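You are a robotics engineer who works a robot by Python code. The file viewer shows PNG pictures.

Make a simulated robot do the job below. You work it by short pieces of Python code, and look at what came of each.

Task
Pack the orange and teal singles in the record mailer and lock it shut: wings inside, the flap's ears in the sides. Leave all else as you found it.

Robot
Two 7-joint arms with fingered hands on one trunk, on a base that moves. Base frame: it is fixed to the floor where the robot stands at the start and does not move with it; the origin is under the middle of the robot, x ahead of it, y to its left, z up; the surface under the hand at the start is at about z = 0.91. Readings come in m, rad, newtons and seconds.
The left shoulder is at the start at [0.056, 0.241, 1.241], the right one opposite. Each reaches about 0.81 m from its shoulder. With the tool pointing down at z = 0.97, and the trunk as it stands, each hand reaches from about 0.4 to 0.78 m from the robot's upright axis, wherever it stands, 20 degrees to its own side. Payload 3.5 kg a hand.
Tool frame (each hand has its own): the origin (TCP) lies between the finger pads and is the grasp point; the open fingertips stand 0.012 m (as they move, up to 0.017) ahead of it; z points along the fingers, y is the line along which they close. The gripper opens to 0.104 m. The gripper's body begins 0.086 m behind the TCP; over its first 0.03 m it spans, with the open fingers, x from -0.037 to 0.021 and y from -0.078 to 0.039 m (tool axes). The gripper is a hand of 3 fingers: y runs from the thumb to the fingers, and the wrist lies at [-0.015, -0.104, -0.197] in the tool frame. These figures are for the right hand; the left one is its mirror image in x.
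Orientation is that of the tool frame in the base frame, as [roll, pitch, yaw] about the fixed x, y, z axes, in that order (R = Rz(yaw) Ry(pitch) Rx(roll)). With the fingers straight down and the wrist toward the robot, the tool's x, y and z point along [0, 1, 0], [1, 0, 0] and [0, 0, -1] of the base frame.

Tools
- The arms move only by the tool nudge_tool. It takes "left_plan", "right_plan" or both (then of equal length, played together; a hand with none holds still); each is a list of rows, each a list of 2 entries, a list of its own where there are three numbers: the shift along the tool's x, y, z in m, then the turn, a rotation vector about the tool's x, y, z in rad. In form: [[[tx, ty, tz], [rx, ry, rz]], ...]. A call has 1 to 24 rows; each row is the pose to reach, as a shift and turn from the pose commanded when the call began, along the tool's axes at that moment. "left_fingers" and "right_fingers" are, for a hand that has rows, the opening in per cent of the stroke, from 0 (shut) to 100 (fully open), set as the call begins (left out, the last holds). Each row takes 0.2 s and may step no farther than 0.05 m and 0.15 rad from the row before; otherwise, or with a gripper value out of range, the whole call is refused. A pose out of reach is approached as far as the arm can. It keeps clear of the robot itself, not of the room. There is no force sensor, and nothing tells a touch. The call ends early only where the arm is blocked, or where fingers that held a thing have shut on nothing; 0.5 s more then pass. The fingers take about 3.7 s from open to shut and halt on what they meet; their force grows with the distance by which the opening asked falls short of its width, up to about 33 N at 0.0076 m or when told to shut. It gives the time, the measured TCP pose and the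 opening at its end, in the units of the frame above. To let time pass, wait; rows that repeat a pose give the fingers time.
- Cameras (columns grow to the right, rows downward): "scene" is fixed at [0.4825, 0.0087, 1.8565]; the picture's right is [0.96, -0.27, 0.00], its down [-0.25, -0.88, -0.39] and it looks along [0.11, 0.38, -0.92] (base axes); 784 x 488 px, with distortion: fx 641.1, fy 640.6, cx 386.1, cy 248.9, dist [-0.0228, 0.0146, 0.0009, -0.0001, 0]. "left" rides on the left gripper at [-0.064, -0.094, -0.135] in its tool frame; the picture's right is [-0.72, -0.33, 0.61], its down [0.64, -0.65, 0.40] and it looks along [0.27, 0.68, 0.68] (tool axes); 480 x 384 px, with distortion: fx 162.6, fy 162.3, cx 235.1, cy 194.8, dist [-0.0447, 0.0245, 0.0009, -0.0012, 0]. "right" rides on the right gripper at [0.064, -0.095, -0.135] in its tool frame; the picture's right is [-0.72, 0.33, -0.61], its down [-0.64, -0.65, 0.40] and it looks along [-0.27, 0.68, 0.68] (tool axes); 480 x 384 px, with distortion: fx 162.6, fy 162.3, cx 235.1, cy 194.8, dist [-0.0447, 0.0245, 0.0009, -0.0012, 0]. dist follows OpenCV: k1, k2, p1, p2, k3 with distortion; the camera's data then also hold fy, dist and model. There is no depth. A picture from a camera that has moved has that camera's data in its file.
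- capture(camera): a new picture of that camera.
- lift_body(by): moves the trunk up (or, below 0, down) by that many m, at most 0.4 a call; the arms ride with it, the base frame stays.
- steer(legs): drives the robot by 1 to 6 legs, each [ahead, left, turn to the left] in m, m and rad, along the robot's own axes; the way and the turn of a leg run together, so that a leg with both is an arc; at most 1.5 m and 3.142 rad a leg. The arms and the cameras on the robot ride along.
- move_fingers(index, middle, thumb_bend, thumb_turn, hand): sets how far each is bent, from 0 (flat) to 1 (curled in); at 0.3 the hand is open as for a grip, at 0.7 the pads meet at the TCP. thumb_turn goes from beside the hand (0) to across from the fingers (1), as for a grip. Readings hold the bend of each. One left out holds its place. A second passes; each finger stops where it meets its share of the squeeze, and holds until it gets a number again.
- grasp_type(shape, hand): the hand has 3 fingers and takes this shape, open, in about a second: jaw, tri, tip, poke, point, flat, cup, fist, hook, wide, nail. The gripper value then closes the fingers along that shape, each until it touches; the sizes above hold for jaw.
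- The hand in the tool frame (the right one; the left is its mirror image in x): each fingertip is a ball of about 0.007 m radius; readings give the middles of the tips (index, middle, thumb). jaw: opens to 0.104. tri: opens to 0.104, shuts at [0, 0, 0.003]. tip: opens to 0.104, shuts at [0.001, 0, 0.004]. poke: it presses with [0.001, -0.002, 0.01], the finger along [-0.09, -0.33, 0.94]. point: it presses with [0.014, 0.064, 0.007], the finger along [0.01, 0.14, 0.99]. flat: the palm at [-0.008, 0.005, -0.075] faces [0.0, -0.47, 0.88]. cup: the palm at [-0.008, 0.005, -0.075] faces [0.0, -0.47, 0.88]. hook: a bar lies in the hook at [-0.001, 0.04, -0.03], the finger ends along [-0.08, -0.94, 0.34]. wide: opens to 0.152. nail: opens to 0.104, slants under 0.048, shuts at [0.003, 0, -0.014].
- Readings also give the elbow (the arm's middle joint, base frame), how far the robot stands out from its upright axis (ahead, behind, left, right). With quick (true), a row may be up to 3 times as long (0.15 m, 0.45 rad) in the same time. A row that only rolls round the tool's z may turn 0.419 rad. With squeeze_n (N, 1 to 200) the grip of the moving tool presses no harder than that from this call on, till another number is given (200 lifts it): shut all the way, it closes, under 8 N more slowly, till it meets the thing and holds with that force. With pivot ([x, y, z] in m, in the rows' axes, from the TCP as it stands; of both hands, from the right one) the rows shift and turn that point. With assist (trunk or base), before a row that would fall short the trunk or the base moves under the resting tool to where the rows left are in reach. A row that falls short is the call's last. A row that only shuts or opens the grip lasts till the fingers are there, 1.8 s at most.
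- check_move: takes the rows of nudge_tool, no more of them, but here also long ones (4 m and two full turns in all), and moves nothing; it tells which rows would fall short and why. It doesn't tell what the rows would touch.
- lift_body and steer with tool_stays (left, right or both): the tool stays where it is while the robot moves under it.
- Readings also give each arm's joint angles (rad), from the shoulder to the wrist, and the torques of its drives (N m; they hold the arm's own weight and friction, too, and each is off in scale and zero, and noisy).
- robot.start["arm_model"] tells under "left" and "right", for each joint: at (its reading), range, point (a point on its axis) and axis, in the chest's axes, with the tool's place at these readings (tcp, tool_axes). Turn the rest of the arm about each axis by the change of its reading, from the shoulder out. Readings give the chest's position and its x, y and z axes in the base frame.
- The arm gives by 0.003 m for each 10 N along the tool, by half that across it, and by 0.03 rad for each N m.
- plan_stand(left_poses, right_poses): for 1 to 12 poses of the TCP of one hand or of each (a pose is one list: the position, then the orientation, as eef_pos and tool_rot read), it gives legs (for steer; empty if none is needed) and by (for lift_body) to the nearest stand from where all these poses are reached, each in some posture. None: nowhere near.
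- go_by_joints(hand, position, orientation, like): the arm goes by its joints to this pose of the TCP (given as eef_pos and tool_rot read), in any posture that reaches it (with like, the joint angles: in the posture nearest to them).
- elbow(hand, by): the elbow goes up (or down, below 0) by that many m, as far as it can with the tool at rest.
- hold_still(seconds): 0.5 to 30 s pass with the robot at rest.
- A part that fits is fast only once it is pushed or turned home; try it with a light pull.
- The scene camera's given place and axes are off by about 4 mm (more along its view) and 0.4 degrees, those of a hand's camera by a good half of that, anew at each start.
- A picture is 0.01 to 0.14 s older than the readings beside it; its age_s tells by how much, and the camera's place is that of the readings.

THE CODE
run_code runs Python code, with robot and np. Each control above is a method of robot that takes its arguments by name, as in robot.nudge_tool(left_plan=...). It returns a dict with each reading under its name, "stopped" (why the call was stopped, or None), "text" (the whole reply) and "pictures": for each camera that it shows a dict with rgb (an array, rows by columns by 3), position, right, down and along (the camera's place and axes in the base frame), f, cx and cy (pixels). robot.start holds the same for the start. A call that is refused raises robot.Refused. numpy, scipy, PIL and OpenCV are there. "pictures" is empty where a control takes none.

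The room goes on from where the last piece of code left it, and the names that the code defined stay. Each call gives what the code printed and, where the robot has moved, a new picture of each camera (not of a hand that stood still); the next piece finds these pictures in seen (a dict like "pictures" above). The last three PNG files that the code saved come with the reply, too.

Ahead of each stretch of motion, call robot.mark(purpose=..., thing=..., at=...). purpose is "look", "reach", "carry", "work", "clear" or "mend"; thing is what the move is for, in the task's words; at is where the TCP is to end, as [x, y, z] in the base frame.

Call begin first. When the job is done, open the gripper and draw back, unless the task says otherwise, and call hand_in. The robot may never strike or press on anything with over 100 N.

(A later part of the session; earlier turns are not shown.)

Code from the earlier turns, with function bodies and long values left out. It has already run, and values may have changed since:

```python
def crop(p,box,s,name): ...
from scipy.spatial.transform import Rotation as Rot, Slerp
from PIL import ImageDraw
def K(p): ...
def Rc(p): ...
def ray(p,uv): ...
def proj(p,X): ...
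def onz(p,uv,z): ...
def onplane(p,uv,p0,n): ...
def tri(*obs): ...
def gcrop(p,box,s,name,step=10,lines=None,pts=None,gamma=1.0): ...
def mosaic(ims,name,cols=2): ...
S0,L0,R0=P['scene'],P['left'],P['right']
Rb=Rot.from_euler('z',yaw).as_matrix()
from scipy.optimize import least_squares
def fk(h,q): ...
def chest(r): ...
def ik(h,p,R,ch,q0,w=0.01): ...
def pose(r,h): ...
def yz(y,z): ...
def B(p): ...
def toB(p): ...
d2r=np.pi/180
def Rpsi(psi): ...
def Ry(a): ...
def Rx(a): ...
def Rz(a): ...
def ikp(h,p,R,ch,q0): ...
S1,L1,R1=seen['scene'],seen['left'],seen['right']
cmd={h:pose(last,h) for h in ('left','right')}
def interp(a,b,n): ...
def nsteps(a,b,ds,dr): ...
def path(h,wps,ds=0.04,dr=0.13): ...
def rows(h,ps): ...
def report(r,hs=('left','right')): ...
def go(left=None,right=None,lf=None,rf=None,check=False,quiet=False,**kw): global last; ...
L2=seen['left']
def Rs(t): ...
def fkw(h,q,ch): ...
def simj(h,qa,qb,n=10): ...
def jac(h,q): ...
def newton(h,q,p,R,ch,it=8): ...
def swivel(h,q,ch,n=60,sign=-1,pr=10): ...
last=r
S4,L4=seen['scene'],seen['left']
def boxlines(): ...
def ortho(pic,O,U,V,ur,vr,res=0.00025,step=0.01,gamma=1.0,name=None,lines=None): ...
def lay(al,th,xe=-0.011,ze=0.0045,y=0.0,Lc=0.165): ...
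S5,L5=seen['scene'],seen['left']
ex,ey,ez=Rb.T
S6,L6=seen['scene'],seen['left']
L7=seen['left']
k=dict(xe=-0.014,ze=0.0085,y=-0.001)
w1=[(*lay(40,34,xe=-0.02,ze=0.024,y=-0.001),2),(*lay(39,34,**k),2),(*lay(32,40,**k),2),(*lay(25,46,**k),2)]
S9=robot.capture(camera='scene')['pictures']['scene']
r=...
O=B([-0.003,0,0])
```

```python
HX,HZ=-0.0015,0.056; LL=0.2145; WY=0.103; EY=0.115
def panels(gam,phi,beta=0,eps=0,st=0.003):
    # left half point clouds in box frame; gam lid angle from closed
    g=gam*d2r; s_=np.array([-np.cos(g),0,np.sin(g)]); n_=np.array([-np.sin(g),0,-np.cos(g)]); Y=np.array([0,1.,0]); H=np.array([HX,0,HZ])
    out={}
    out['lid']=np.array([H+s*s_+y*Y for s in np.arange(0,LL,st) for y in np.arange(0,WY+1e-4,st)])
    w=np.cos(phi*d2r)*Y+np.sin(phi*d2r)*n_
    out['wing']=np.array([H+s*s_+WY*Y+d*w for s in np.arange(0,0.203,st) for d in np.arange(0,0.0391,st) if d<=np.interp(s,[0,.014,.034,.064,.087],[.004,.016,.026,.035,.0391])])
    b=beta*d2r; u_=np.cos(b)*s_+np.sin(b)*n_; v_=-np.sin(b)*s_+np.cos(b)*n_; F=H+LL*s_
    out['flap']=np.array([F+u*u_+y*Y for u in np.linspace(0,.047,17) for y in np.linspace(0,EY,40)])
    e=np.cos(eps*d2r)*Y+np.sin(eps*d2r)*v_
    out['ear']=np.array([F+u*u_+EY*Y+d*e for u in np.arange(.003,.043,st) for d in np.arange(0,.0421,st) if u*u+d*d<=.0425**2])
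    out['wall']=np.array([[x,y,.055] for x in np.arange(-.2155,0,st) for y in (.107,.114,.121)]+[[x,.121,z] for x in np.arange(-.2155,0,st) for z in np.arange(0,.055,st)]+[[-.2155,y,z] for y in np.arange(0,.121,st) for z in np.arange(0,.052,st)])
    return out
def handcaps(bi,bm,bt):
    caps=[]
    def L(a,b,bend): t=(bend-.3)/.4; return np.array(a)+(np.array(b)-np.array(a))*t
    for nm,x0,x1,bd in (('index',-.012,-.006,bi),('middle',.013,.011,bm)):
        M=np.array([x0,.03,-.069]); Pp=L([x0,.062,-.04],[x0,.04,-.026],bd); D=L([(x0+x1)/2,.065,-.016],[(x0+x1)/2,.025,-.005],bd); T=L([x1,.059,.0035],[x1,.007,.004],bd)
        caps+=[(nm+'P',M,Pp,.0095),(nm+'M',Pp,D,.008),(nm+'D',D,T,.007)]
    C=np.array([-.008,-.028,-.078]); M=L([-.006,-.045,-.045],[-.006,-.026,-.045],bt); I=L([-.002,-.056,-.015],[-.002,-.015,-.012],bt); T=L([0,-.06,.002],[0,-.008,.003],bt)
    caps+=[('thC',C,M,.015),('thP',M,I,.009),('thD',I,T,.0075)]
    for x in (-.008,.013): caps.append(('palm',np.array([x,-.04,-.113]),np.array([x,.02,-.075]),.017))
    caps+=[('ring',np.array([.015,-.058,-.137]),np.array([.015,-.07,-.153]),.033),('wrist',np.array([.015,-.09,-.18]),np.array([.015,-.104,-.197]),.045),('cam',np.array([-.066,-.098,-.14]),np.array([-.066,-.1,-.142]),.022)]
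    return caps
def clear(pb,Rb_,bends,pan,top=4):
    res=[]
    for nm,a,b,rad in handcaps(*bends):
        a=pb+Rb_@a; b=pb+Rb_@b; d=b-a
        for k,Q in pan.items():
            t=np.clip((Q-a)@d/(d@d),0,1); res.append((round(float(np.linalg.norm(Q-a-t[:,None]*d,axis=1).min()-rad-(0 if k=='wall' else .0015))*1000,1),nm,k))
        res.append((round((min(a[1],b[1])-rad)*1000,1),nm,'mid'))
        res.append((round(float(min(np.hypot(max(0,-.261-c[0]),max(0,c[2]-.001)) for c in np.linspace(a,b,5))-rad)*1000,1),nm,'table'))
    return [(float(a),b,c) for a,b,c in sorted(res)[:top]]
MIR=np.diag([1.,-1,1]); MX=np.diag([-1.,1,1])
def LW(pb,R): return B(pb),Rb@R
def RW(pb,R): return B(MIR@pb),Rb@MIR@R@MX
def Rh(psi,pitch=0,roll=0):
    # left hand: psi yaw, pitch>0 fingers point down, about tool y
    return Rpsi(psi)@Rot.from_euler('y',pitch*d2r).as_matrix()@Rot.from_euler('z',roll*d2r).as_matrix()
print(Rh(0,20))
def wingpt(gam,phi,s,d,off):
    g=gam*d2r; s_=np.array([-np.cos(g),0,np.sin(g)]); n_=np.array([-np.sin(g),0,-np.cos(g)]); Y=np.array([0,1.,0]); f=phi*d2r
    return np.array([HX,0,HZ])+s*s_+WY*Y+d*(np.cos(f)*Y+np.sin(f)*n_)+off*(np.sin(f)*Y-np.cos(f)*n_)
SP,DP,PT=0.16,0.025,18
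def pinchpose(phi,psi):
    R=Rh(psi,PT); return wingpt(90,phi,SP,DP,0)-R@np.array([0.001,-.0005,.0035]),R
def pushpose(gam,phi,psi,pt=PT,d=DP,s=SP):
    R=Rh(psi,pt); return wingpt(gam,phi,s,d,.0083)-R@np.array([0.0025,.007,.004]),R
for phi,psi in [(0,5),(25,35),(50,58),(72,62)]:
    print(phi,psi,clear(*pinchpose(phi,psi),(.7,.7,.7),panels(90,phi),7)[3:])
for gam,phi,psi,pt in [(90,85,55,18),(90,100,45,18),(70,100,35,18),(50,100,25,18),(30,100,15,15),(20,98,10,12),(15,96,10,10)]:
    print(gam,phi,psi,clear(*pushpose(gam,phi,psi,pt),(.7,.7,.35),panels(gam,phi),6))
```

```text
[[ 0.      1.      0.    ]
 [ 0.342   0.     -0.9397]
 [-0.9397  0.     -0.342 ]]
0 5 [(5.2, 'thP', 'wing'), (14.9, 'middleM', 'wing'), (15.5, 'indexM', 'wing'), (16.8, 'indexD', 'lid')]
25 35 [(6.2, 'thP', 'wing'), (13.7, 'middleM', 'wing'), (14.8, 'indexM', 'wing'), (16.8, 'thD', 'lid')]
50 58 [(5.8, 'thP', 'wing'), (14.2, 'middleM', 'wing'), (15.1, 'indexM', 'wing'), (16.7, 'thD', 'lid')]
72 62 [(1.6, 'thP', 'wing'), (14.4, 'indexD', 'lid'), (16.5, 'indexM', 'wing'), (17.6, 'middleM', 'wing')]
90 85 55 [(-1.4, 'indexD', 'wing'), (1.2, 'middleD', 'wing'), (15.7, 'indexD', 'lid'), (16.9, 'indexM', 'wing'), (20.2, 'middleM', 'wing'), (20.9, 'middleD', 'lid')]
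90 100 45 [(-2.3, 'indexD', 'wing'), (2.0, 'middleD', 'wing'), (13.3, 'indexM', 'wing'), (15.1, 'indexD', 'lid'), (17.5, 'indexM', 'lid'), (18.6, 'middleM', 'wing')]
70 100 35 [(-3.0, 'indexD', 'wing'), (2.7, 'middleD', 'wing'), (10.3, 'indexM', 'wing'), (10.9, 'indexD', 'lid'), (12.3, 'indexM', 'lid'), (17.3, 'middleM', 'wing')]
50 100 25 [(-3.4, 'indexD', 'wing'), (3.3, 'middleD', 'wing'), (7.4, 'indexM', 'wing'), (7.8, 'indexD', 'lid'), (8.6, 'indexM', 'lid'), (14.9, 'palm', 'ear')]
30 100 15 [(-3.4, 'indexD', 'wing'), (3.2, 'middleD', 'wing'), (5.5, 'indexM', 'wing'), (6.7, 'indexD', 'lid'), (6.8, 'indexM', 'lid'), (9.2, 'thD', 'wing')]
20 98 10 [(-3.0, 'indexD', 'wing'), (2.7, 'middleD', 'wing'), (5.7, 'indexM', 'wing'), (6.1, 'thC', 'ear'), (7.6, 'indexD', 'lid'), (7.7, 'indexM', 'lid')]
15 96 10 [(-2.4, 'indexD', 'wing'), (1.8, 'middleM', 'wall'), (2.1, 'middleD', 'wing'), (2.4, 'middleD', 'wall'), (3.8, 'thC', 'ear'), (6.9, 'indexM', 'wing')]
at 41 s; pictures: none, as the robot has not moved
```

```python
def pushpose(gam,phi,psi,pt=PT,d=DP,s=SP+0.006,tip=(-0.006,.007,.004)):
    R=Rh(psi,pt); return wingpt(gam,phi,s,d,.0083)-R@np.array(tip),R
pp,Rp=pinchpose(0,3)
pre=(pp-Rp[:,2]*0.045,Rp)
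wl=[(B([-0.17,0.10,0.17]),interp(cmd['left'],LW(*pre),3)[0][1],5),(B([-0.07,0.20,0.235]),interp(cmd['left'],LW(*pre),4)[2][1],6),(*LW(pp-Rp[:,2]*0.06,Rp),4),(*LW(*pre),1)]
wr=[(B([-0.125,-0.22,0.28]),interp(cmd['right'],RW(*pre),3)[0][1],5),(B([-0.055,-0.215,0.245]),interp(cmd['right'],RW(*pre),4)[2][1],6),(*RW(pp-Rp[:,2]*0.06,Rp),4),(*RW(*pre),1)]
seq=[pinchpose(0,3),pinchpose(25,35),pinchpose(50,58),pinchpose(72,62),pushpose(90,100,45),pushpose(60,100,35),pushpose(35,100,28,15),pushpose(20,98,25,12)]
one=lambda w:[(a[0],a[1]) for a in w]
c=go(one(wl)+[LW(*s) for s in seq],one(wr)+[RW(*s) for s in seq],check=True)
ch=chest(last)
for h,w,W in (('left',wl,LW),('right',wr,RW)):
    q=np.array(last[h+'_joint angles']); a=cmd[h]
    for b in one(w)+[W(*s) for s in seq]:
        for p,R in interp(a,b,6): q=newton(h,q,p,R,ch)
        a=b; pts=fkw(h,q,ch)[2]; print(h,q.round(2),toB(pts[3]).round(2),toB(pts[5]).round(2))
```

```text
every row is in reach
left fingertips at the last pose, as now bent (base frame): [[0.437, 0.384, 0.998], [0.435, 0.387, 0.982], [0.411, 0.372, 0.993]]
right fingertips at the last pose, as now bent (base frame): [[0.496, 0.147, 0.999], [0.496, 0.145, 0.982], [0.385, 0.187, 0.993]]
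left [ 0.69  0.52 -0.62  2.39  0.28 -1.51  1.13] [-0.43  0.38  0.12] [-0.34  0.18  0.29]
left [ 0.78  0.66 -0.21  1.8   1.18 -1.11  0.83] [-0.42  0.42  0.16] [-0.2   0.36  0.32]
left [ 0.94  0.47 -0.2   1.31  1.43 -1.08  0.6 ] [-0.37  0.38  0.17] [-0.12  0.37  0.28]
left [ 0.93  0.45 -0.22  1.33  1.4  -1.06  0.62] [-0.37  0.37  0.16] [-0.12  0.36  0.28]
left [ 0.91  0.38 -0.27  1.36  1.32 -0.99  0.67] [-0.37  0.35  0.15] [-0.12  0.32  0.26]
left [ 0.66  0.25 -0.28  1.87  0.3  -1.01  1.52] [-0.41  0.31  0.09] [-0.21  0.23  0.26]
left [ 0.6  -0.03 -0.36  1.95 -0.41 -1.21  1.79] [-0.43  0.23  0.08] [-0.24  0.13  0.26]
left [ 0.59 -0.09 -0.4   1.93 -0.54 -1.25  1.84] [-0.43  0.21  0.08] [-0.25  0.11  0.26]
left [ 0.58  0.09 -0.33  2.   -0.09 -1.15  1.67] [-0.43  0.26  0.07] [-0.25  0.17  0.26]
left [ 0.34  0.25 -0.31  2.26  0.13 -1.07  1.61] [-0.5   0.31  0.05] [-0.31  0.21  0.23]
left [ 0.09  0.39 -0.29  2.26  0.26 -0.74  1.56] [-0.57  0.35  0.05] [-0.34  0.23  0.16]
left [-0.    0.45 -0.32  2.16  0.32 -0.47  1.53] [-0.6   0.37  0.05] [-0.35  0.24  0.11]
right [ 1.32  0.89 -0.65  1.9   1.24 -1.55  1.  ] [-0.39 -0.46  0.28] [-0.24 -0.31  0.45]
right [ 1.02  0.82 -0.47  1.6   1.45 -1.09  0.8 ] [-0.41 -0.45  0.22] [-0.17 -0.38  0.35]
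right [ 0.98  0.61 -0.4   1.31  1.62 -0.94  0.6 ] [-0.38 -0.4   0.19] [-0.12 -0.37  0.28]
right [ 0.97  0.6  -0.41  1.33  1.59 -0.91  0.62] [-0.38 -0.4   0.18] [-0.12 -0.36  0.28]
right [ 0.96  0.53 -0.47  1.36  1.5  -0.84  0.69] [-0.37 -0.38  0.17] [-0.12 -0.32  0.26]
right [ 0.73  0.45 -0.44  1.88  0.32 -0.94  1.76] [-0.41 -0.36  0.12] [-0.21 -0.23  0.26]
right [ 0.68  0.18 -0.5   1.96 -0.32 -1.29  2.  ] [-0.41 -0.28  0.09] [-0.24 -0.13  0.26]
right [ 0.68  0.12 -0.54  1.95 -0.44 -1.36  2.04] [-0.41 -0.26  0.09] [-0.25 -0.11  0.26]
right [ 0.66  0.29 -0.48  2.02 -0.04 -1.16  1.9 ] [-0.42 -0.31  0.09] [-0.25 -0.17  0.26]
right [ 0.41  0.48 -0.44  2.26  0.11 -1.04  1.88] [-0.48 -0.37  0.08] [-0.31 -0.2   0.23]
right [ 0.15  0.6  -0.41  2.27  0.12 -0.68  1.88] [-0.55 -0.4   0.07] [-0.34 -0.23  0.16]
right [ 0.04  0.61 -0.41  2.16  0.1  -0.42  1.88] [-0.58 -0.4   0.07] [-0.35 -0.24  0.11]
at 41 s; pictures: scene
```

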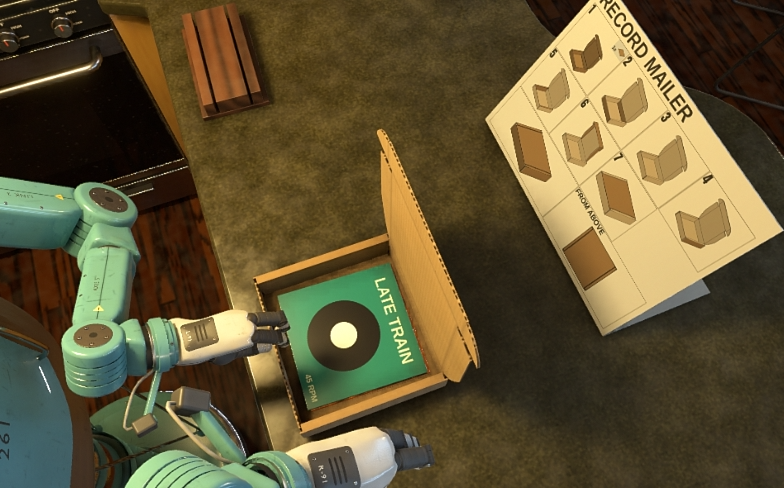

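```python
robot.mark(purpose='reach',thing="mailer's wings",at=LW(pp,Rp)[0].tolist())
wl=wl[:2]+[(*LW(pp-Rp[:,2]*0.055+np.array([-0.006,0,0]),Rp),3),(*LW(pp-Rp[:,2]*0.035,Rp),2)]
wr=wr[:2]+[(*RW(pp-Rp[:,2]*0.055+np.array([-0.006,0,0]),Rp),3),(*RW(pp-Rp[:,2]*0.035,Rp),2)]
pl,pr=path('left',wl),path('right',wr)
def maxstep(h,ps):
    a=[cmd[h]]+ps
    return max(np.linalg.norm(a[i+1][0]-a[i][0]) for i in range(len(ps))),max(Rot.from_matrix(a[i][1].T@a[i+1][1]).magnitude() for i in range(len(ps)))
def even_rot(h,ps,n=None):
    n=n or len(ps); Rs_=[x[1] for x in interp(cmd[h],ps[-1],n)]; Rs_+= [Rs_[-1]]*(len(ps)-n)
    return [(p,R) for (p,_),R in zip(ps,Rs_)]
pl,pr=even_rot('left',pl,15),even_rot('right',pr,15)
print(maxstep('left',pl),maxstep('right',pr))
r=go(pl,pr,lf=25,rf=25)
```

```text
(np.float64(0.02594063736045573), 0.08904452406687013) (np.float64(0.018678712833647425), 0.0837195906571099)
t 44.8 stopped None
  left p [0.5904 0.4487 1.1377] box [-0.0033  0.1628  0.2277] err [-0.0003 -0.0015 -0.0011] [-0.001 -0.005 -0.001] w 0.0254 bend [0.59, 0.6, 0.61, 1.0]
     q [0.92, 0.414, -0.208, 1.342, 1.365, -1.052, 0.63] tq [14.41, 2.16, 3.4, 4.42, 0.43, 0.7, 0.02] elb [0.2066, 0.6213, 1.0654] 
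     tips [[-0.0057, 0.0201, 0.0037], [0.0113, 0.0207, 0.0045], [0.0002, -0.021, 0.0031]]
  right p [0.6156 0.1213 1.1398] box [-0.0031 -0.1656  0.2298] err [-0.0001 -0.0013  0.001 ] [ 0.    -0.001 -0.001] w 0.0254 bend [0.6, 0.6, 0.61, 1.0]
     q [0.983, 0.607, -0.468, 1.339, 1.602, -0.873, 0.642] tq [14.22, 3.12, 4.48, 3.95, 0.35, 0.66, 0.05] elb [0.261, -0.139, 1.0942] 
     tips [[0.006, 0.0198, 0.0037], [-0.0103, 0.0202, 0.0038], [-0.0003, -0.0208, 0.0031]]
at 45 s; pictures: scene, right, left
```

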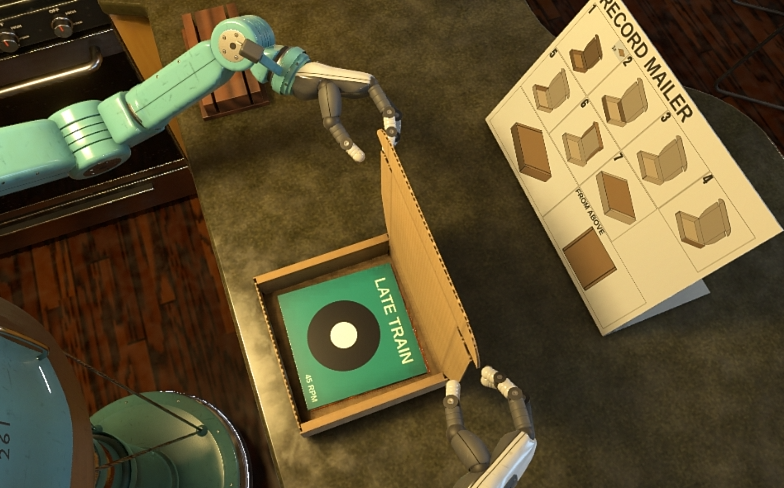

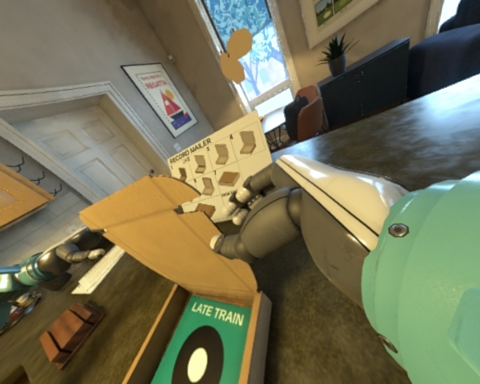

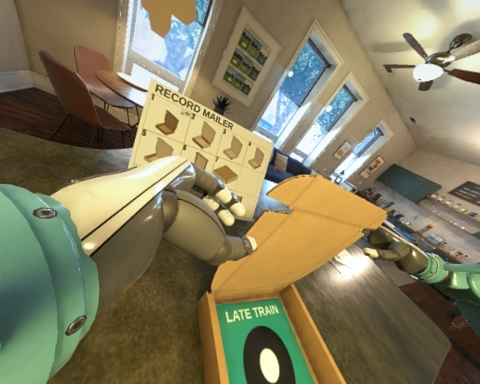

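```python
S11,L11,R11=seen['scene'],seen['left'],seen['right']; r11=last
def lidlines(gam,phi,beta=0,eps=0):
    g=gam*d2r; s_=np.array([-np.cos(g),0,np.sin(g)]); n_=np.array([-np.sin(g),0,-np.cos(g)]); H=np.array([HX,0,HZ]); out=[]
    phi=phi if np.ndim(phi) else (phi,phi); eps=eps if np.ndim(eps) else (eps,eps)
    for sg,ph,ep in ((1,phi[0],eps[0]),(-1,phi[1],eps[1])):
        Y=np.array([0,sg,0.]); w=np.cos(ph*d2r)*Y+np.sin(ph*d2r)*n_
        out.append(B([H+s*s_+WY*Y+d*w for s,d in [(0,0),(.002,.006),(.014,.016),(.034,.026),(.064,.035),(.087,.039),(.2005,.039),(.204,0),(LL,0),(0,0)]]))
        b=beta*d2r; u_=np.cos(b)*s_+np.sin(b)*n_; v_=-np.sin(b)*s_+np.cos(b)*n_; F=H+LL*s_
        out.append(B([F,F+EY*Y,F+EY*Y+.047*u_,F+.047*u_]))
        e=np.cos(ep*d2r)*Y+np.sin(ep*d2r)*v_
        out.append(B([F+EY*Y+.0025*u_]+[F+EY*Y+.0418*(np.sin(a)*u_+np.cos(a)*e) for a in np.linspace(.14,np.pi/2,8)]))
    return out
def tips(r):
    o=[]
    for h in ('left','right'):
        p,R=pose(r,h); o+=list(p+np.array(r[h+'_fingertips'])@R.T)
    return o
Ls=lidlines(90,0)+boxlines()
mosaic([gcrop(L11,(180,160,420,340),5,None,lines=Ls,pts=tips(last),step=20),gcrop(R11,(60,160,300,340),5,None,lines=Ls,pts=tips(last),step=20)],'a.png',1)
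mosaic([gcrop(S11,(320,90,420,190),7,None,lines=Ls,pts=tips(last)),gcrop(S11,(420,320,520,420),7,None,lines=Ls,pts=tips(last))],'b.png')
p,R=pose(last,'left'); p2,R2=pose(last,'right')
mosaic([ortho(S11,p-0.008*R[:,0],R[:,1],R[:,2],(-.15,.08),(-.24,.03),0.0003,gamma=.7),ortho(S11,p2+0.008*R2[:,0],R2[:,1],R2[:,2],(-.08,.08),(-.14,.03),0.0003,gamma=.7)],'c.png')
```

```text
at 45 s; pictures: a.png, b.png, c.png
```

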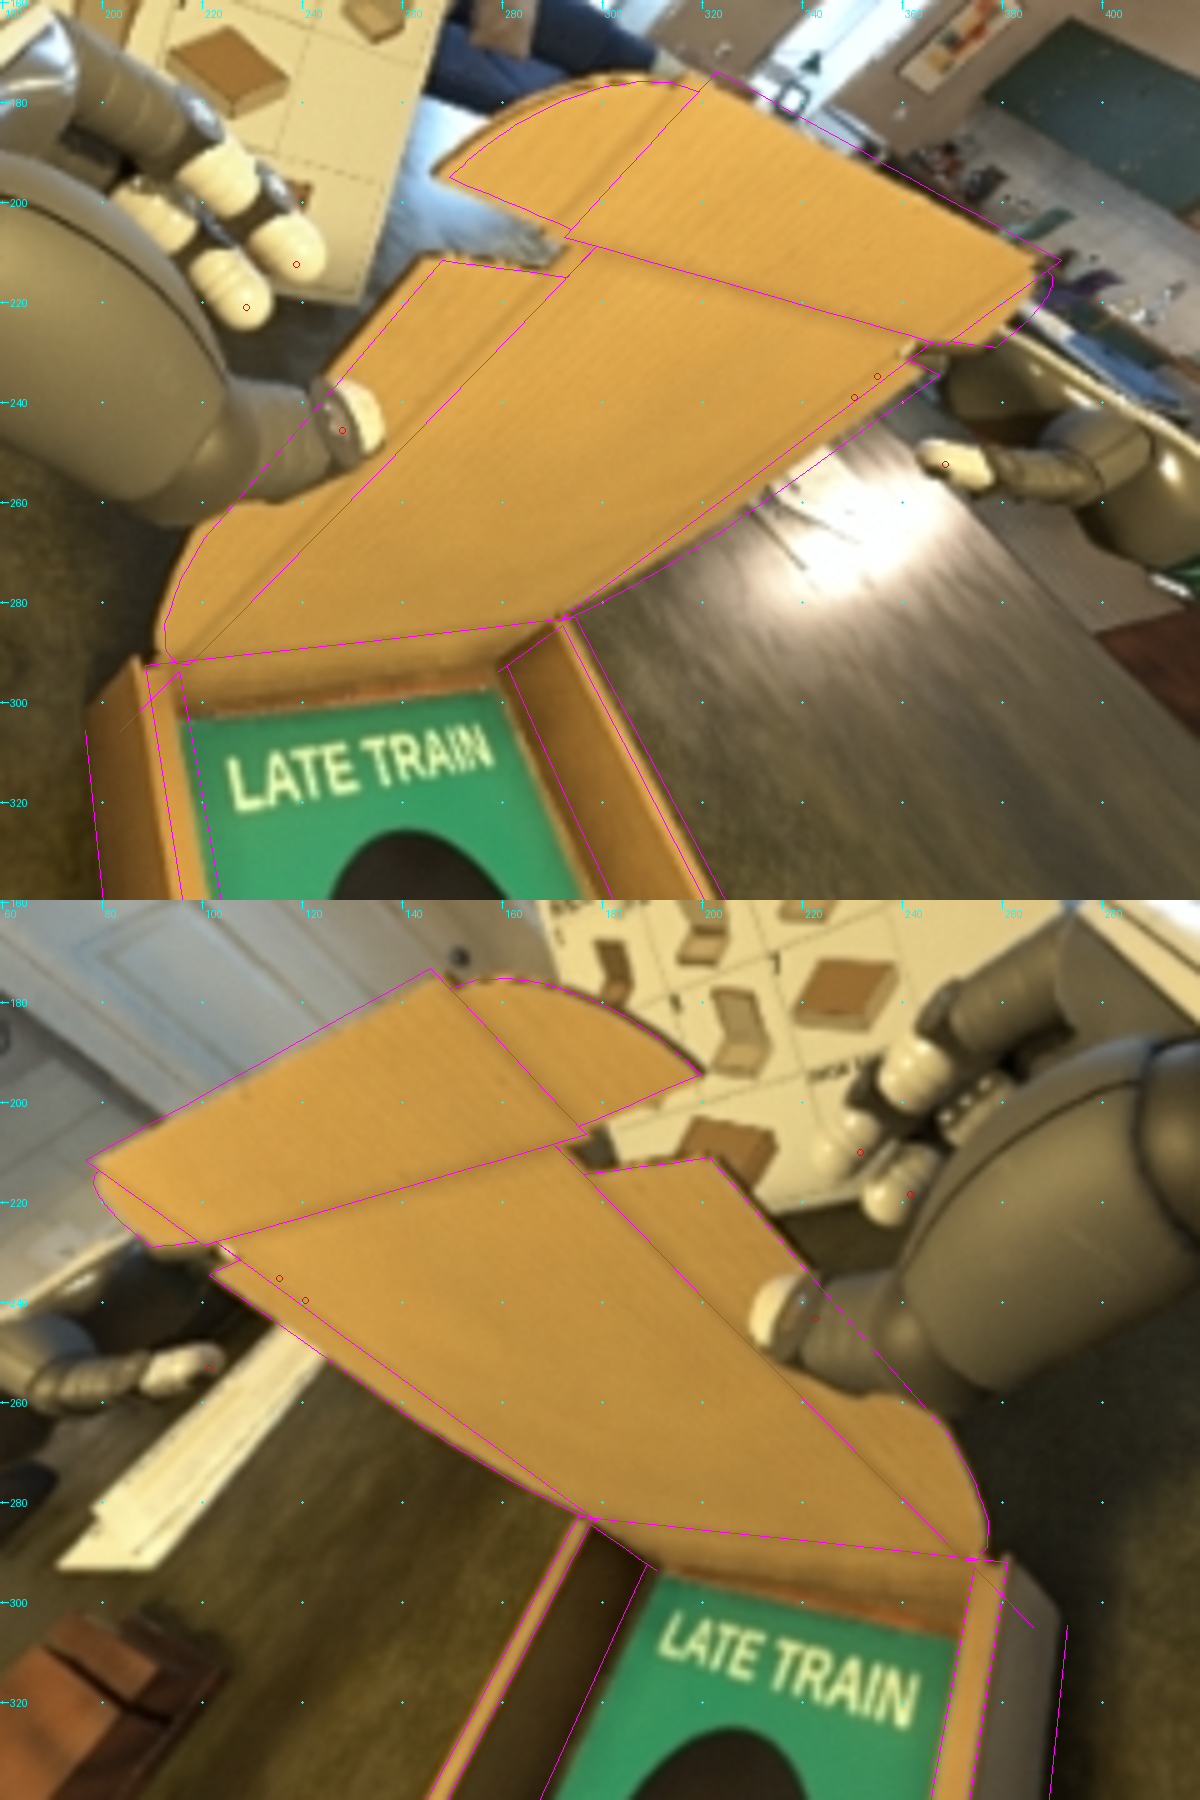

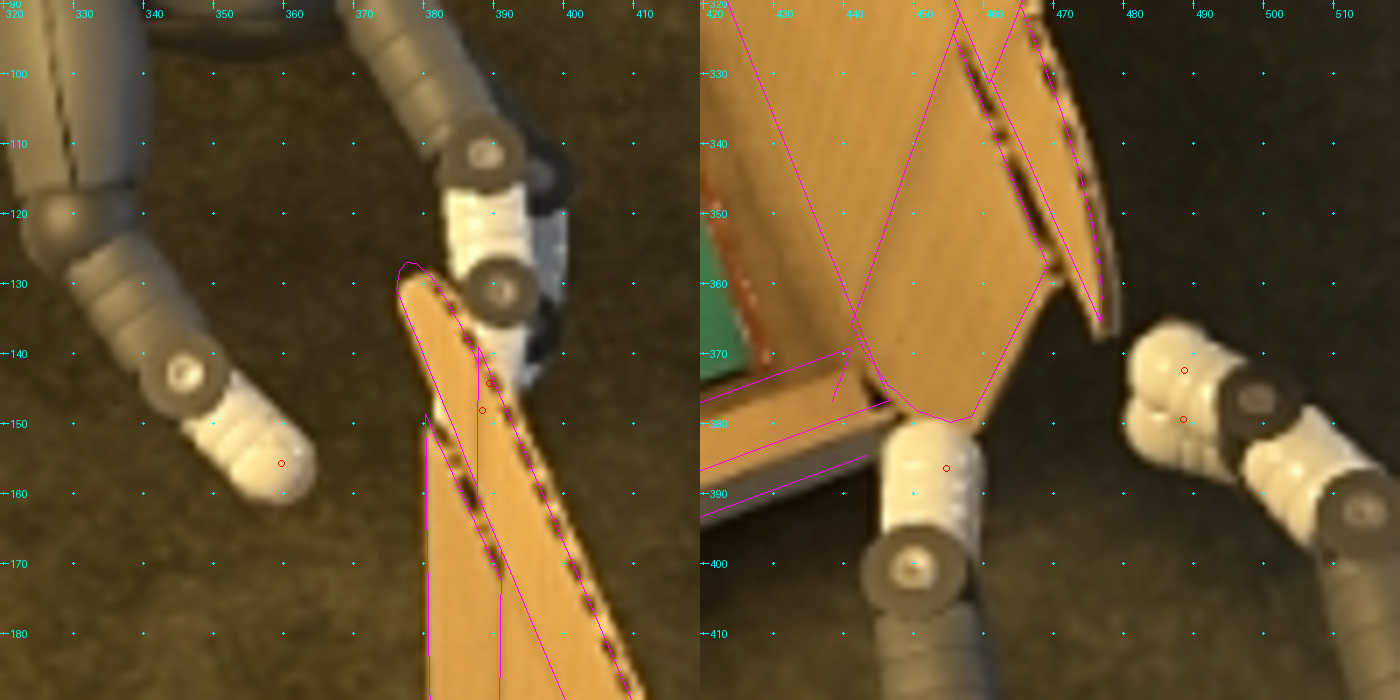

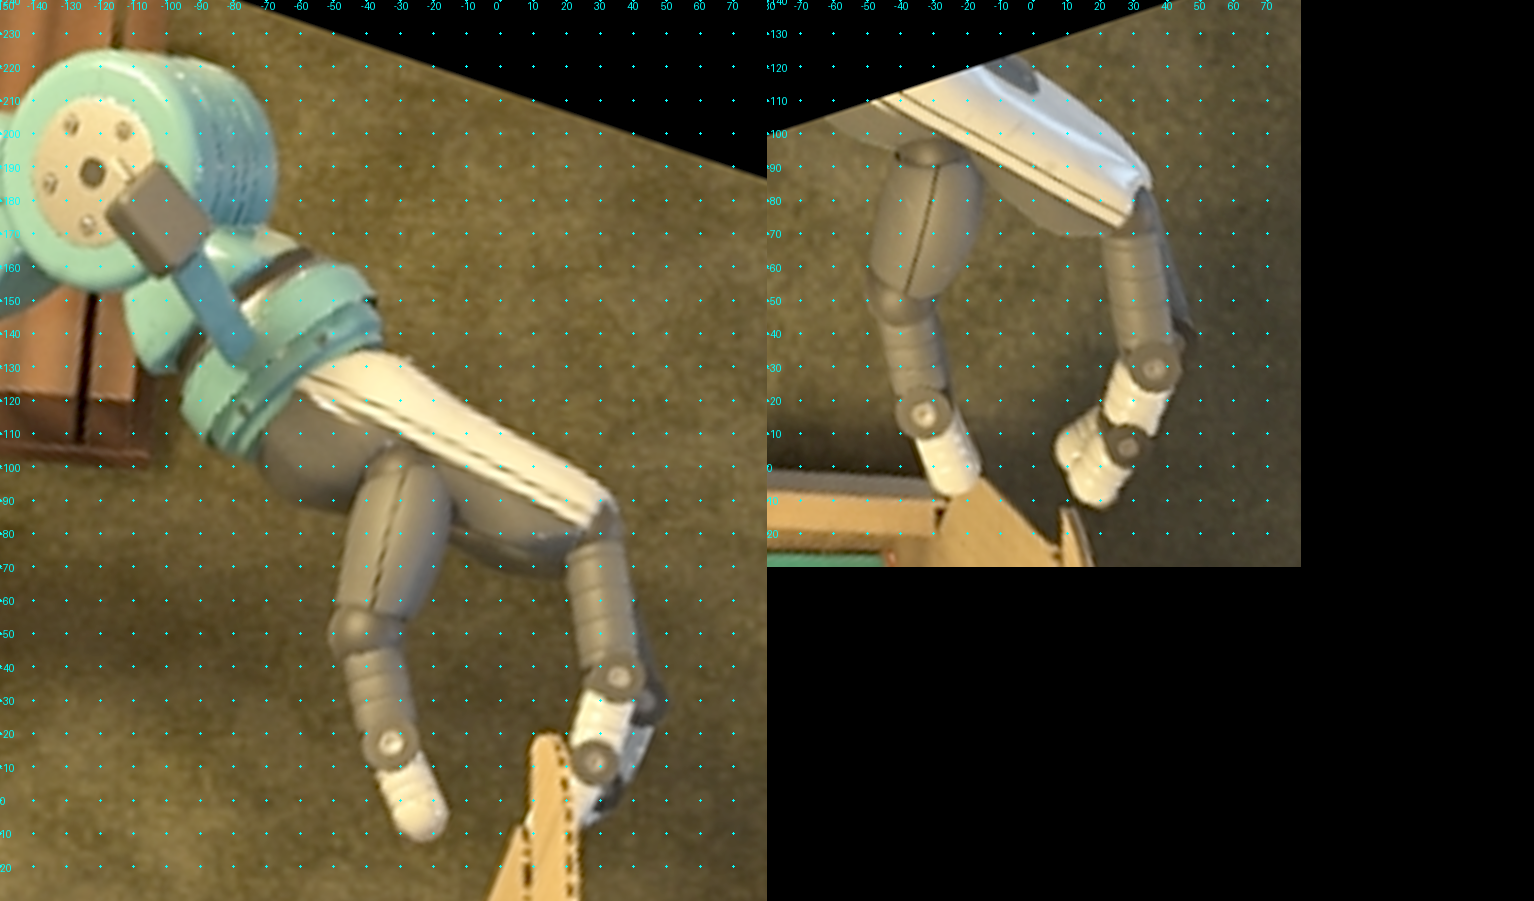

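```python
def patch(pic,X,lab,half=13,s=11,gamma=.8):
    q=proj(pic,X)[0]
    if np.isnan(q[0]): return None
    u,v=int(round(q[0])),int(round(q[1])); H_,W_=pic['rgb'].shape[:2]
    if not(2<u<W_-2 and 2<v<H_-2): return None
    im=gcrop(pic,(u-half,v-half,u+half,v+half),s,None,step=5,pts=[X],gamma=gamma)
    ImageDraw.Draw(im).text((40,im.height-14),lab,fill=(255,255,255)); return im
LM={'cardL':np.array([0.8287,0.5905,0.91]),'cardR':np.array([0.8717,0.1711,0.91]),'earR':B([-.002,-.156,.2755]),'earL':B([-.002,.156,.2755]),'wingR':B([-.002,-.142,.2565]),'wingL':B([-.002,.142,.2565]),'rack':np.array([0.4602,0.7217,0.9616])}
PICS={'S0':S0,'L0':L0,'L1':L1,'L2':L2,'L4':L4,'L5':L5,'L6':L6,'L11':L11,'R0':R0,'R11':R11}
ims=[]
for k,X in LM.items():
    for n,pic in PICS.items():
        im=patch(pic,X,k+' '+n)
        if im: ims.append(im)
print(len(ims))
mosaic(ims[:20],'a.png',5); mosaic(ims[20:40],'b.png',5); mosaic(ims[40:60],'c.png',5)
```

```text
54
at 45 s; pictures: a.png, b.png, c.png
```

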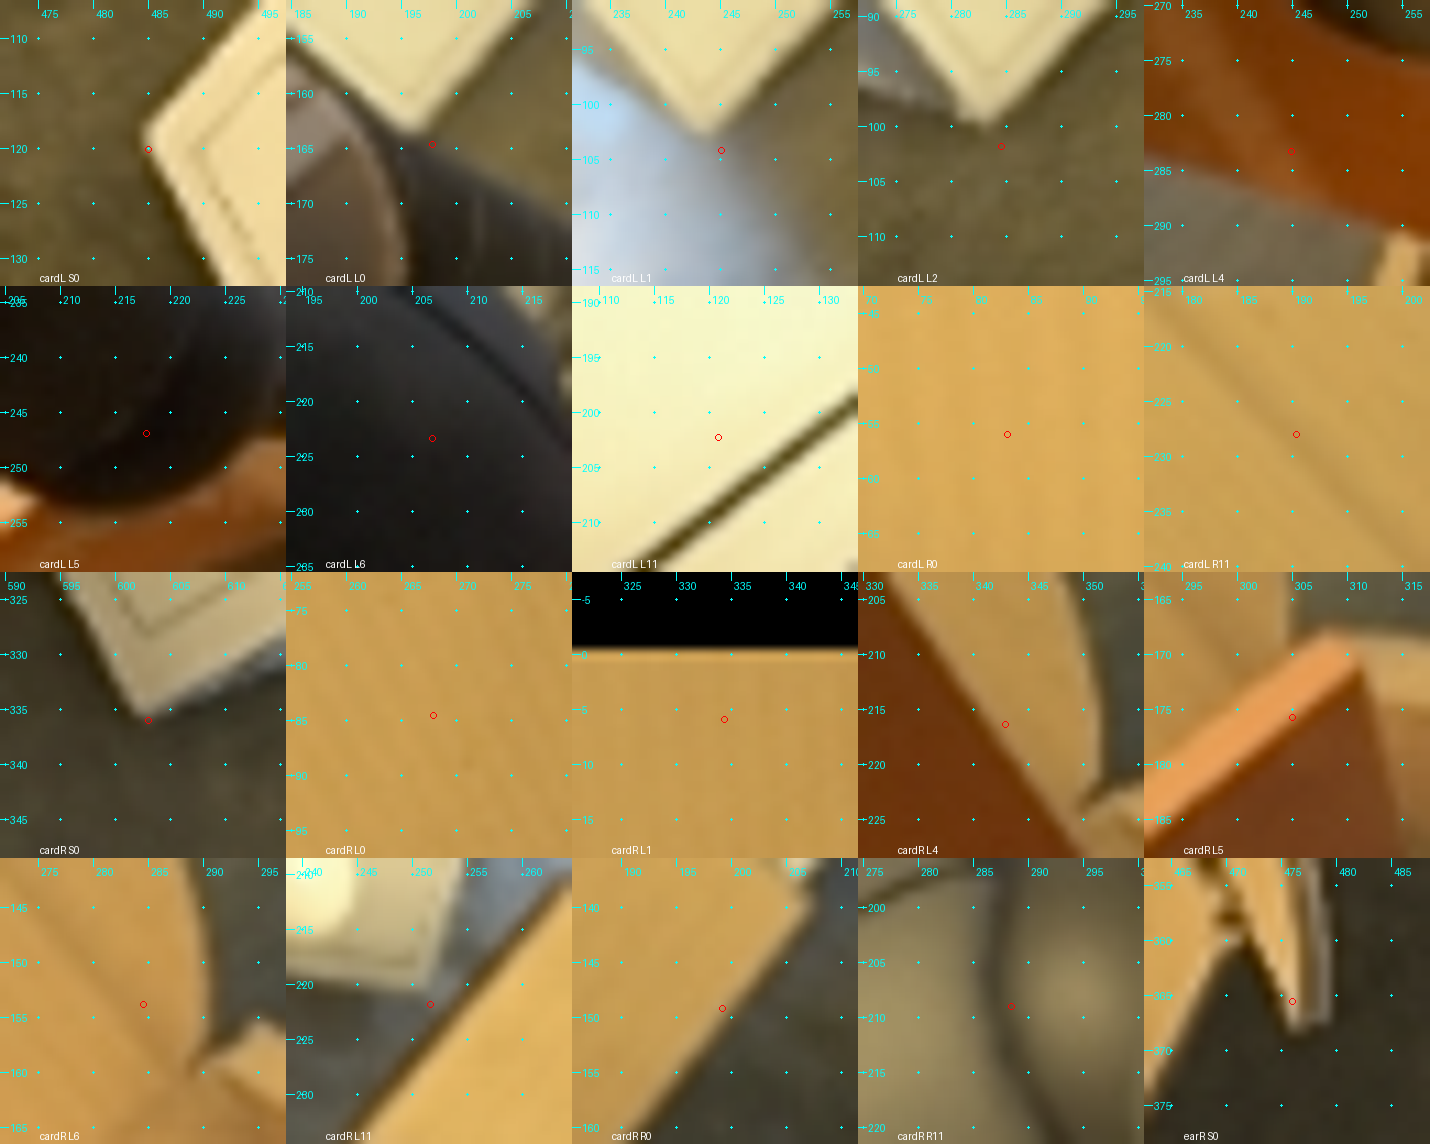

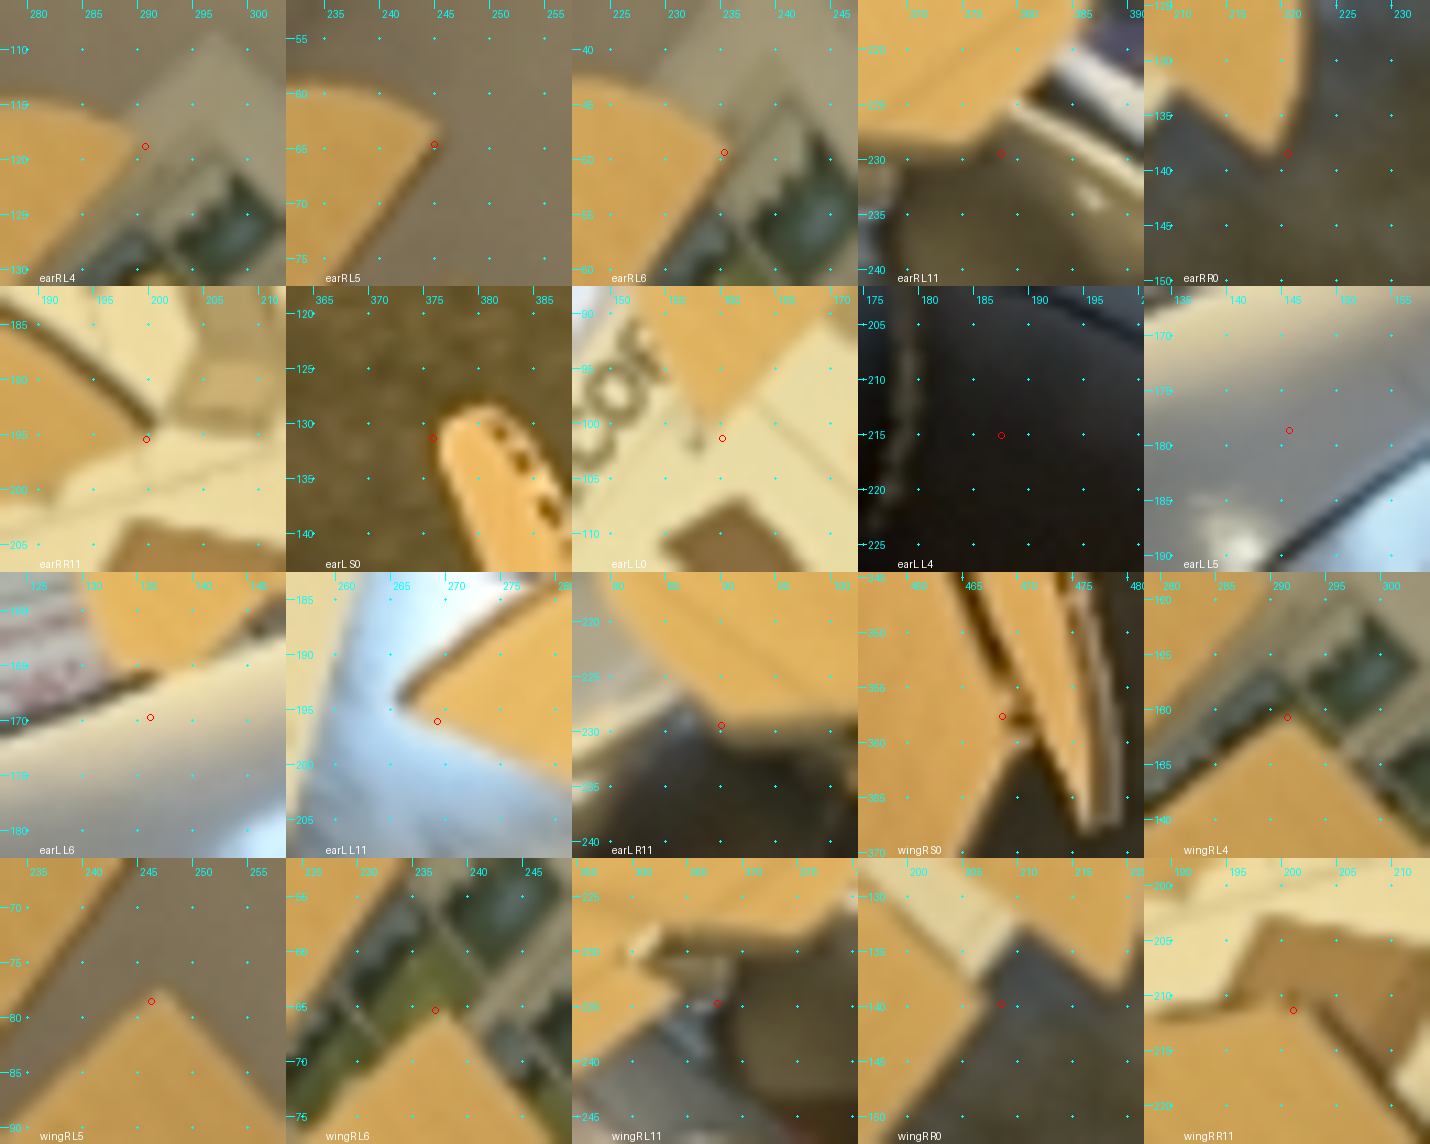

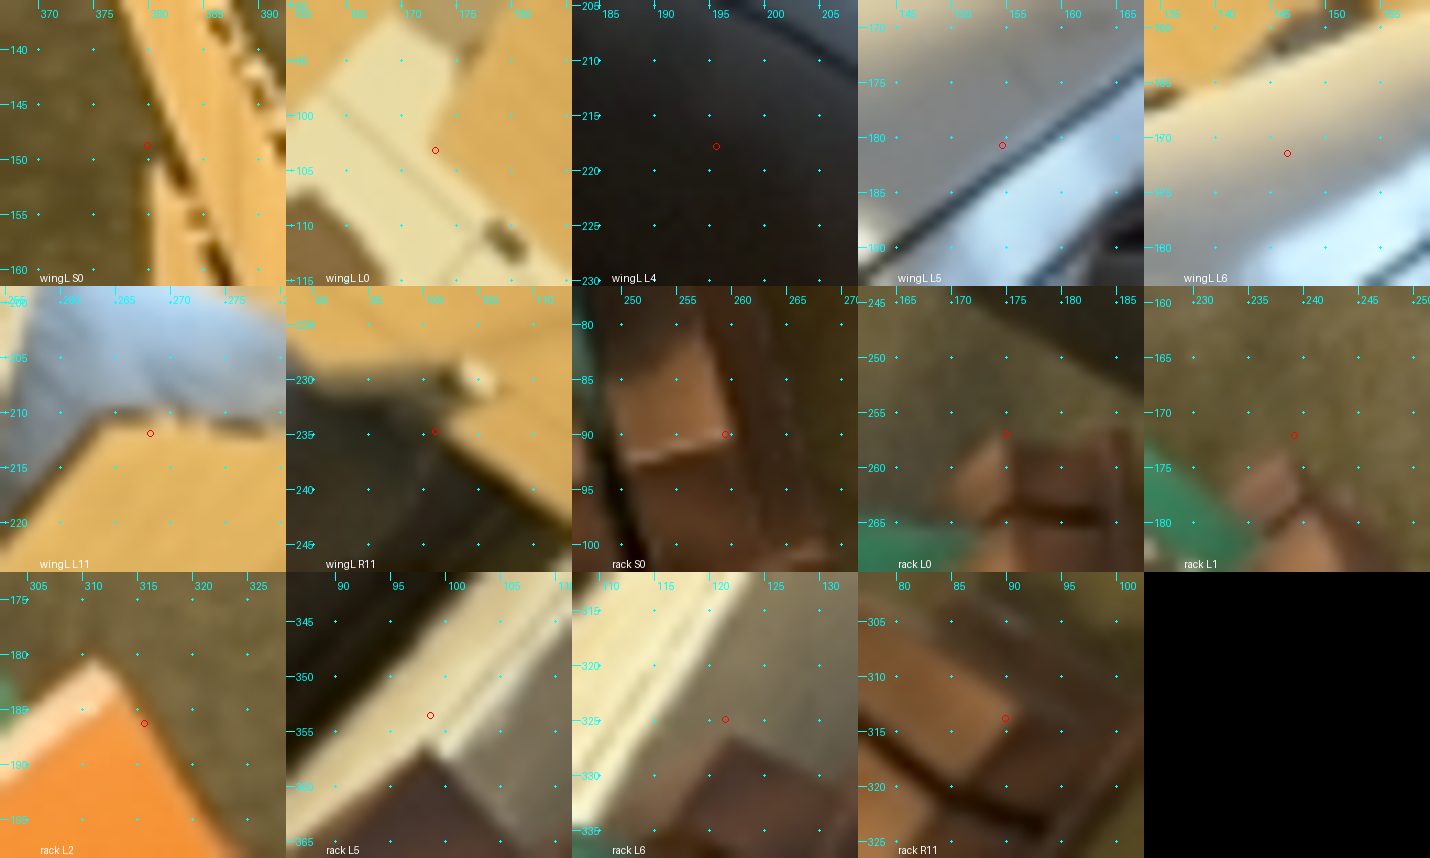

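```python
PICS.update({'S11':S11,'S1':S1,'L7':L7})
OB={
'cardL':{'S0':(484.2,118.8),'L0':(196.2,164),'L1':(243.4,103.2),'L2':(282.8,100.6)},
'cardR':{'S0':(602.5,336),'L11':(251.2,220.7)},
'earR':{'S0':(476.3,368.6),'L4':(289.7,117.6),'L5':(245.8,63),'L6':(235.9,48.4),'L11':(375,228.2),'R0':(219,138.7),'R11':(199.7,195.2)},
'earL':{'L0':(158.8,100.9),'L11':(266.3,194.8),'R11':(90.3,230.6)},
'wingR':{'S0':(469.3,360.3),'L4':(291.2,159.8),'L5':(246.7,77.2),'L6':(237.2,65),'L11':(364.2,233.5),'R0':(207.2,139.2),'R11':(201.3,211.3)},
'wingL':{'S0':(380.3,150.3),'L0':(172.3,102.3),'L11':(265,211.3),'R11':(101.5,235.3)},
'rack':{'S0':(259.8,90.5),'L0':(174.5,257.2),'L1':(238,173.5),'L5':(98,356.7),'L6':(121.5,326),'R11':(91.2,313.3)},
'FRb':{'L5':(462.3,239.3),'L6':(391.8,221.2),'L0':(392.5,123)},
'FLb':{'L5':(195,377),'L6':(226.5,322.8),'L0':(294.3,208),'L1':(396.5,99)},
'FRw':{'L5':(392.8,187.8),'L6':(362,195.2),'L0':(392.3,103.5),'R0':(85.6,262.6),'S0':(298.3,428)},
'FLw':{'L5':(167.8,338.7),'L6':(204,303.5),'L0':(288,197.3),'L1':(403.6,72.8),'S0':(254.2,282.3)},
'FRi':{'L5':(380.3,187.3),'L6':(355,194.8),'S0':(300.0,423.6),'L0':(388.0,103.2),'R0':(84.8,258.7)},
'FLi':{'L5':(171.3,330.6),'L6':(206,298.7),'S0':(257.7,283.6),'L0':(288.6,194.0),'L1':(404,68)},
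'BRo':{'S0':(447.3,379.2),'L0':(303.7,82.4),'R0':(161.8,182.8),'L6':(295,155)},
'BLo':{'S0':(387,232),'L0':(239.5,152.3),'R0':(61.7,113.3),'L1':(313,64)},
'teal':{'S0':(227.3,25.5),'L1':(190,147),'L2':(282.2,153.8)},
'or':{'S0':(188,35),'L2':(312.2,181.6)},
}
T11=tips(r11)
KN=[('S11',T11[2],(358.2,155.4)),('S11',T11[3],(486.8,372)),('S11',T11[4],(486.8,379.2)),('S11',T11[5],(452.8,386.2)),
    ('L11',T11[0],(238.2,210.3)),('L11',T11[1],(228,219.3)),('R11',T11[3],(227.3,210.3)),('R11',T11[4],(237.5,218.8)),('L11',T11[5],(366.7,250.8)),('R11',T11[2],(101,252))]
def corr(pic,c,dp=np.zeros(6)):
    R=Rc(pic); o=dict(pic); R2=Rot.from_rotvec(c[3:]+dp[3:]).as_matrix()@R
    o['position']=np.array(pic['position'])+R.T@c[:3]+dp[:3]; o['right'],o['down'],o['along']=R2; return o
names=list(OB); hp=[k for k in PICS if k[0]!='S']
X0=np.array([tri(*[(PICS[k],uv) for k,uv in OB[n].items()])[0] for n in names])
def unpack(x):
    cal={'S':x[0:6],'L':x[6:12],'R':x[12:18]}; dps=x[18:18+6*len(hp)].reshape(-1,6); X=x[18+6*len(hp):].reshape(-1,3)
    return cal,dps,X,{k:corr(v,cal[k[0]],dps[hp.index(k)] if k in hp else np.zeros(6)) for k,v in PICS.items()}
def res(x):
    cal,dps,X,PP=unpack(x); o=[]
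    for n,Xi in zip(names,X):
        for k,uv in OB[n].items(): o+=list((proj(PP[k],Xi)[0]-uv)/0.5)
    for k,Xi,uv in KN: o+=list((proj(PP[k],Xi)[0]-uv)/0.7)
    o+=list(cal['S']/np.r_[[.004]*3,[.006]*3])+list(cal['L']/np.r_[[.002]*3,[.0035]*3])+list(cal['R']/np.r_[[.002]*3,[.0035]*3])
    o+=list((dps/np.r_[[.0007]*3,[.002]*3]).ravel())
    return np.array(o)
sol=least_squares(res,np.r_[np.zeros(18+6*len(hp)),X0.ravel()],loss='soft_l1',x_scale=0.002)
CAL,dps,X,PP=unpack(sol.x); print(np.sqrt(np.mean(sol.fun**2)),CAL); print(dict(zip(hp,dps.round(4).tolist())))
for n,Xi in zip(names,X): print(n,toB(Xi),[(k,round(float(np.linalg.norm(proj(PP[k],Xi)[0]-uv)),1)) for k,uv in OB[n].items()])
print([(k,(proj(PP[k],Xi)[0]-uv).round(1).tolist()) for k,Xi,uv in KN])
```

```text
3.8128031413680663 {'S': array([ 0.0034, -0.0002, -0.0005,  0.0002,  0.002 , -0.0004]), 'L': array([ 0.0011,  0.0012,  0.0002,  0.0015, -0.0068, -0.0013]), 'R': array([0.0049, 0.0006, 0.0003, 0.0012, 0.0023, 0.0015])}
{'L0': [-0.0001, -0.0001, -0.0003, 0.0002, -0.0002, -0.0007], 'L1': [0.0002, -0.0002, -0.0001, -0.0003, 0.0001, -0.0003], 'L2': [0.0, 0.0005, -0.0, 0.0005, 0.0005, -0.0001], 'L4': [0.0, -0.0006, -0.0002, -0.0006, -0.0017, -0.0004], 'L5': [0.0007, 0.0001, 0.0, 0.0002, -0.0003, 0.0002], 'L6': [-0.0004, -0.0004, 0.0001, -0.0001, 0.0002, 0.0007], 'L11': [-0.0003, 0.0008, -0.0006, 0.0005, -0.0, 0.0002], 'R0': [-0.0002, -0.0008, -0.0004, 0.0018, -0.0001, 0.0018], 'R11': [0.0003, -0.0004, 0.0006, -0.0011, 0.0008, -0.001], 'L7': [0.0, -0.0, -0.0, -0.0, 0.0, -0.0]}
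cardL [0.2448 0.2867 0.0024] [('S0', 0.2), ('L0', 0.5), ('L1', 0.3), ('L2', 0.0)]
cardR [ 0.2552 -0.1361  0.0033] [('S0', 0.0), ('L11', 0.0)]
earR [-0.0005 -0.1595  0.2733] [('S0', 0.1), ('L4', 0.9), ('L5', 0.4), ('L6', 0.1), ('L11', 0.3), ('R0', 0.3), ('R11', 0.2)]
earL [-0.0009  0.1559  0.2733] [('L0', 0.1), ('L11', 0.3), ('R11', 1.0)]
wingR [ 0.0001 -0.1449  0.2538] [('S0', 0.3), ('L4', 29.4), ('L5', 0.4), ('L6', 0.2), ('L11', 0.2), ('R0', 0.6), ('R11', 0.1)]
wingL [-0.0004  0.141   0.2534] [('S0', 0.4), ('L0', 0.3), ('L11', 0.2), ('R11', 0.5)]
rack [-0.1108  0.4491  0.0447] [('S0', 0.1), ('L0', 0.0), ('L1', 0.2), ('L5', 0.1), ('L6', 0.1), ('R11', 0.1)]
FRb [-0.2101 -0.1224 -0.0037] [('L5', 0.2), ('L6', 0.4), ('L0', 1.9)]
FLb [-0.2138  0.1178  0.0006] [('L5', 0.2), ('L6', 0.5), ('L0', 0.2), ('L1', 0.1)]
FRw [-0.2138 -0.1134  0.0472] [('L5', 0.2), ('L6', 0.5), ('L0', 0.1), ('R0', 0.6), ('S0', 0.6)]
FLw [-0.2135  0.1118  0.0472] [('L5', 0.3), ('L6', 0.7), ('L0', 0.2), ('L1', 0.3), ('S0', 0.1)]
FRi [-0.2103 -0.1097  0.05  ] [('L5', 0.2), ('L6', 0.4), ('S0', 0.3), ('L0', 0.5), ('R0', 0.4)]
FLi [-0.2095  0.107   0.0496] [('L5', 0.2), ('L6', 0.0), ('S0', 0.3), ('L0', 0.3), ('L1', 0.4)]
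BRo [ 0.002  -0.1228  0.0506] [('S0', 0.2), ('L0', 1.2), ('R0', 0.2), ('L6', 0.4)]
BLo [0.0016 0.1191 0.0505] [('S0', 0.4), ('L0', 0.4), ('R0', 0.7), ('L1', 0.2)]
teal [-0.1297  0.4631  0.195 ] [('S0', 0.2), ('L1', 0.7), ('L2', 0.2)]
or [-0.1896  0.4656  0.195 ] [('S0', 0.1), ('L2', 0.1)]
[('S11', [0.2, 0.5]), ('S11', [0.2, 0.5]), ('S11', [0.1, 0.3]), ('S11', [0.2, 0.2]), ('L11', [-0.8, 0.4]), ('L11', [-0.6, -0.0]), ('R11', [0.4, -0.2]), ('R11', [0.4, -0.4]), ('L11', [-0.0, 0.0]), ('R11', [-1.2, 1.1])]
at 45 s; pictures: none, as the robot has not moved
```

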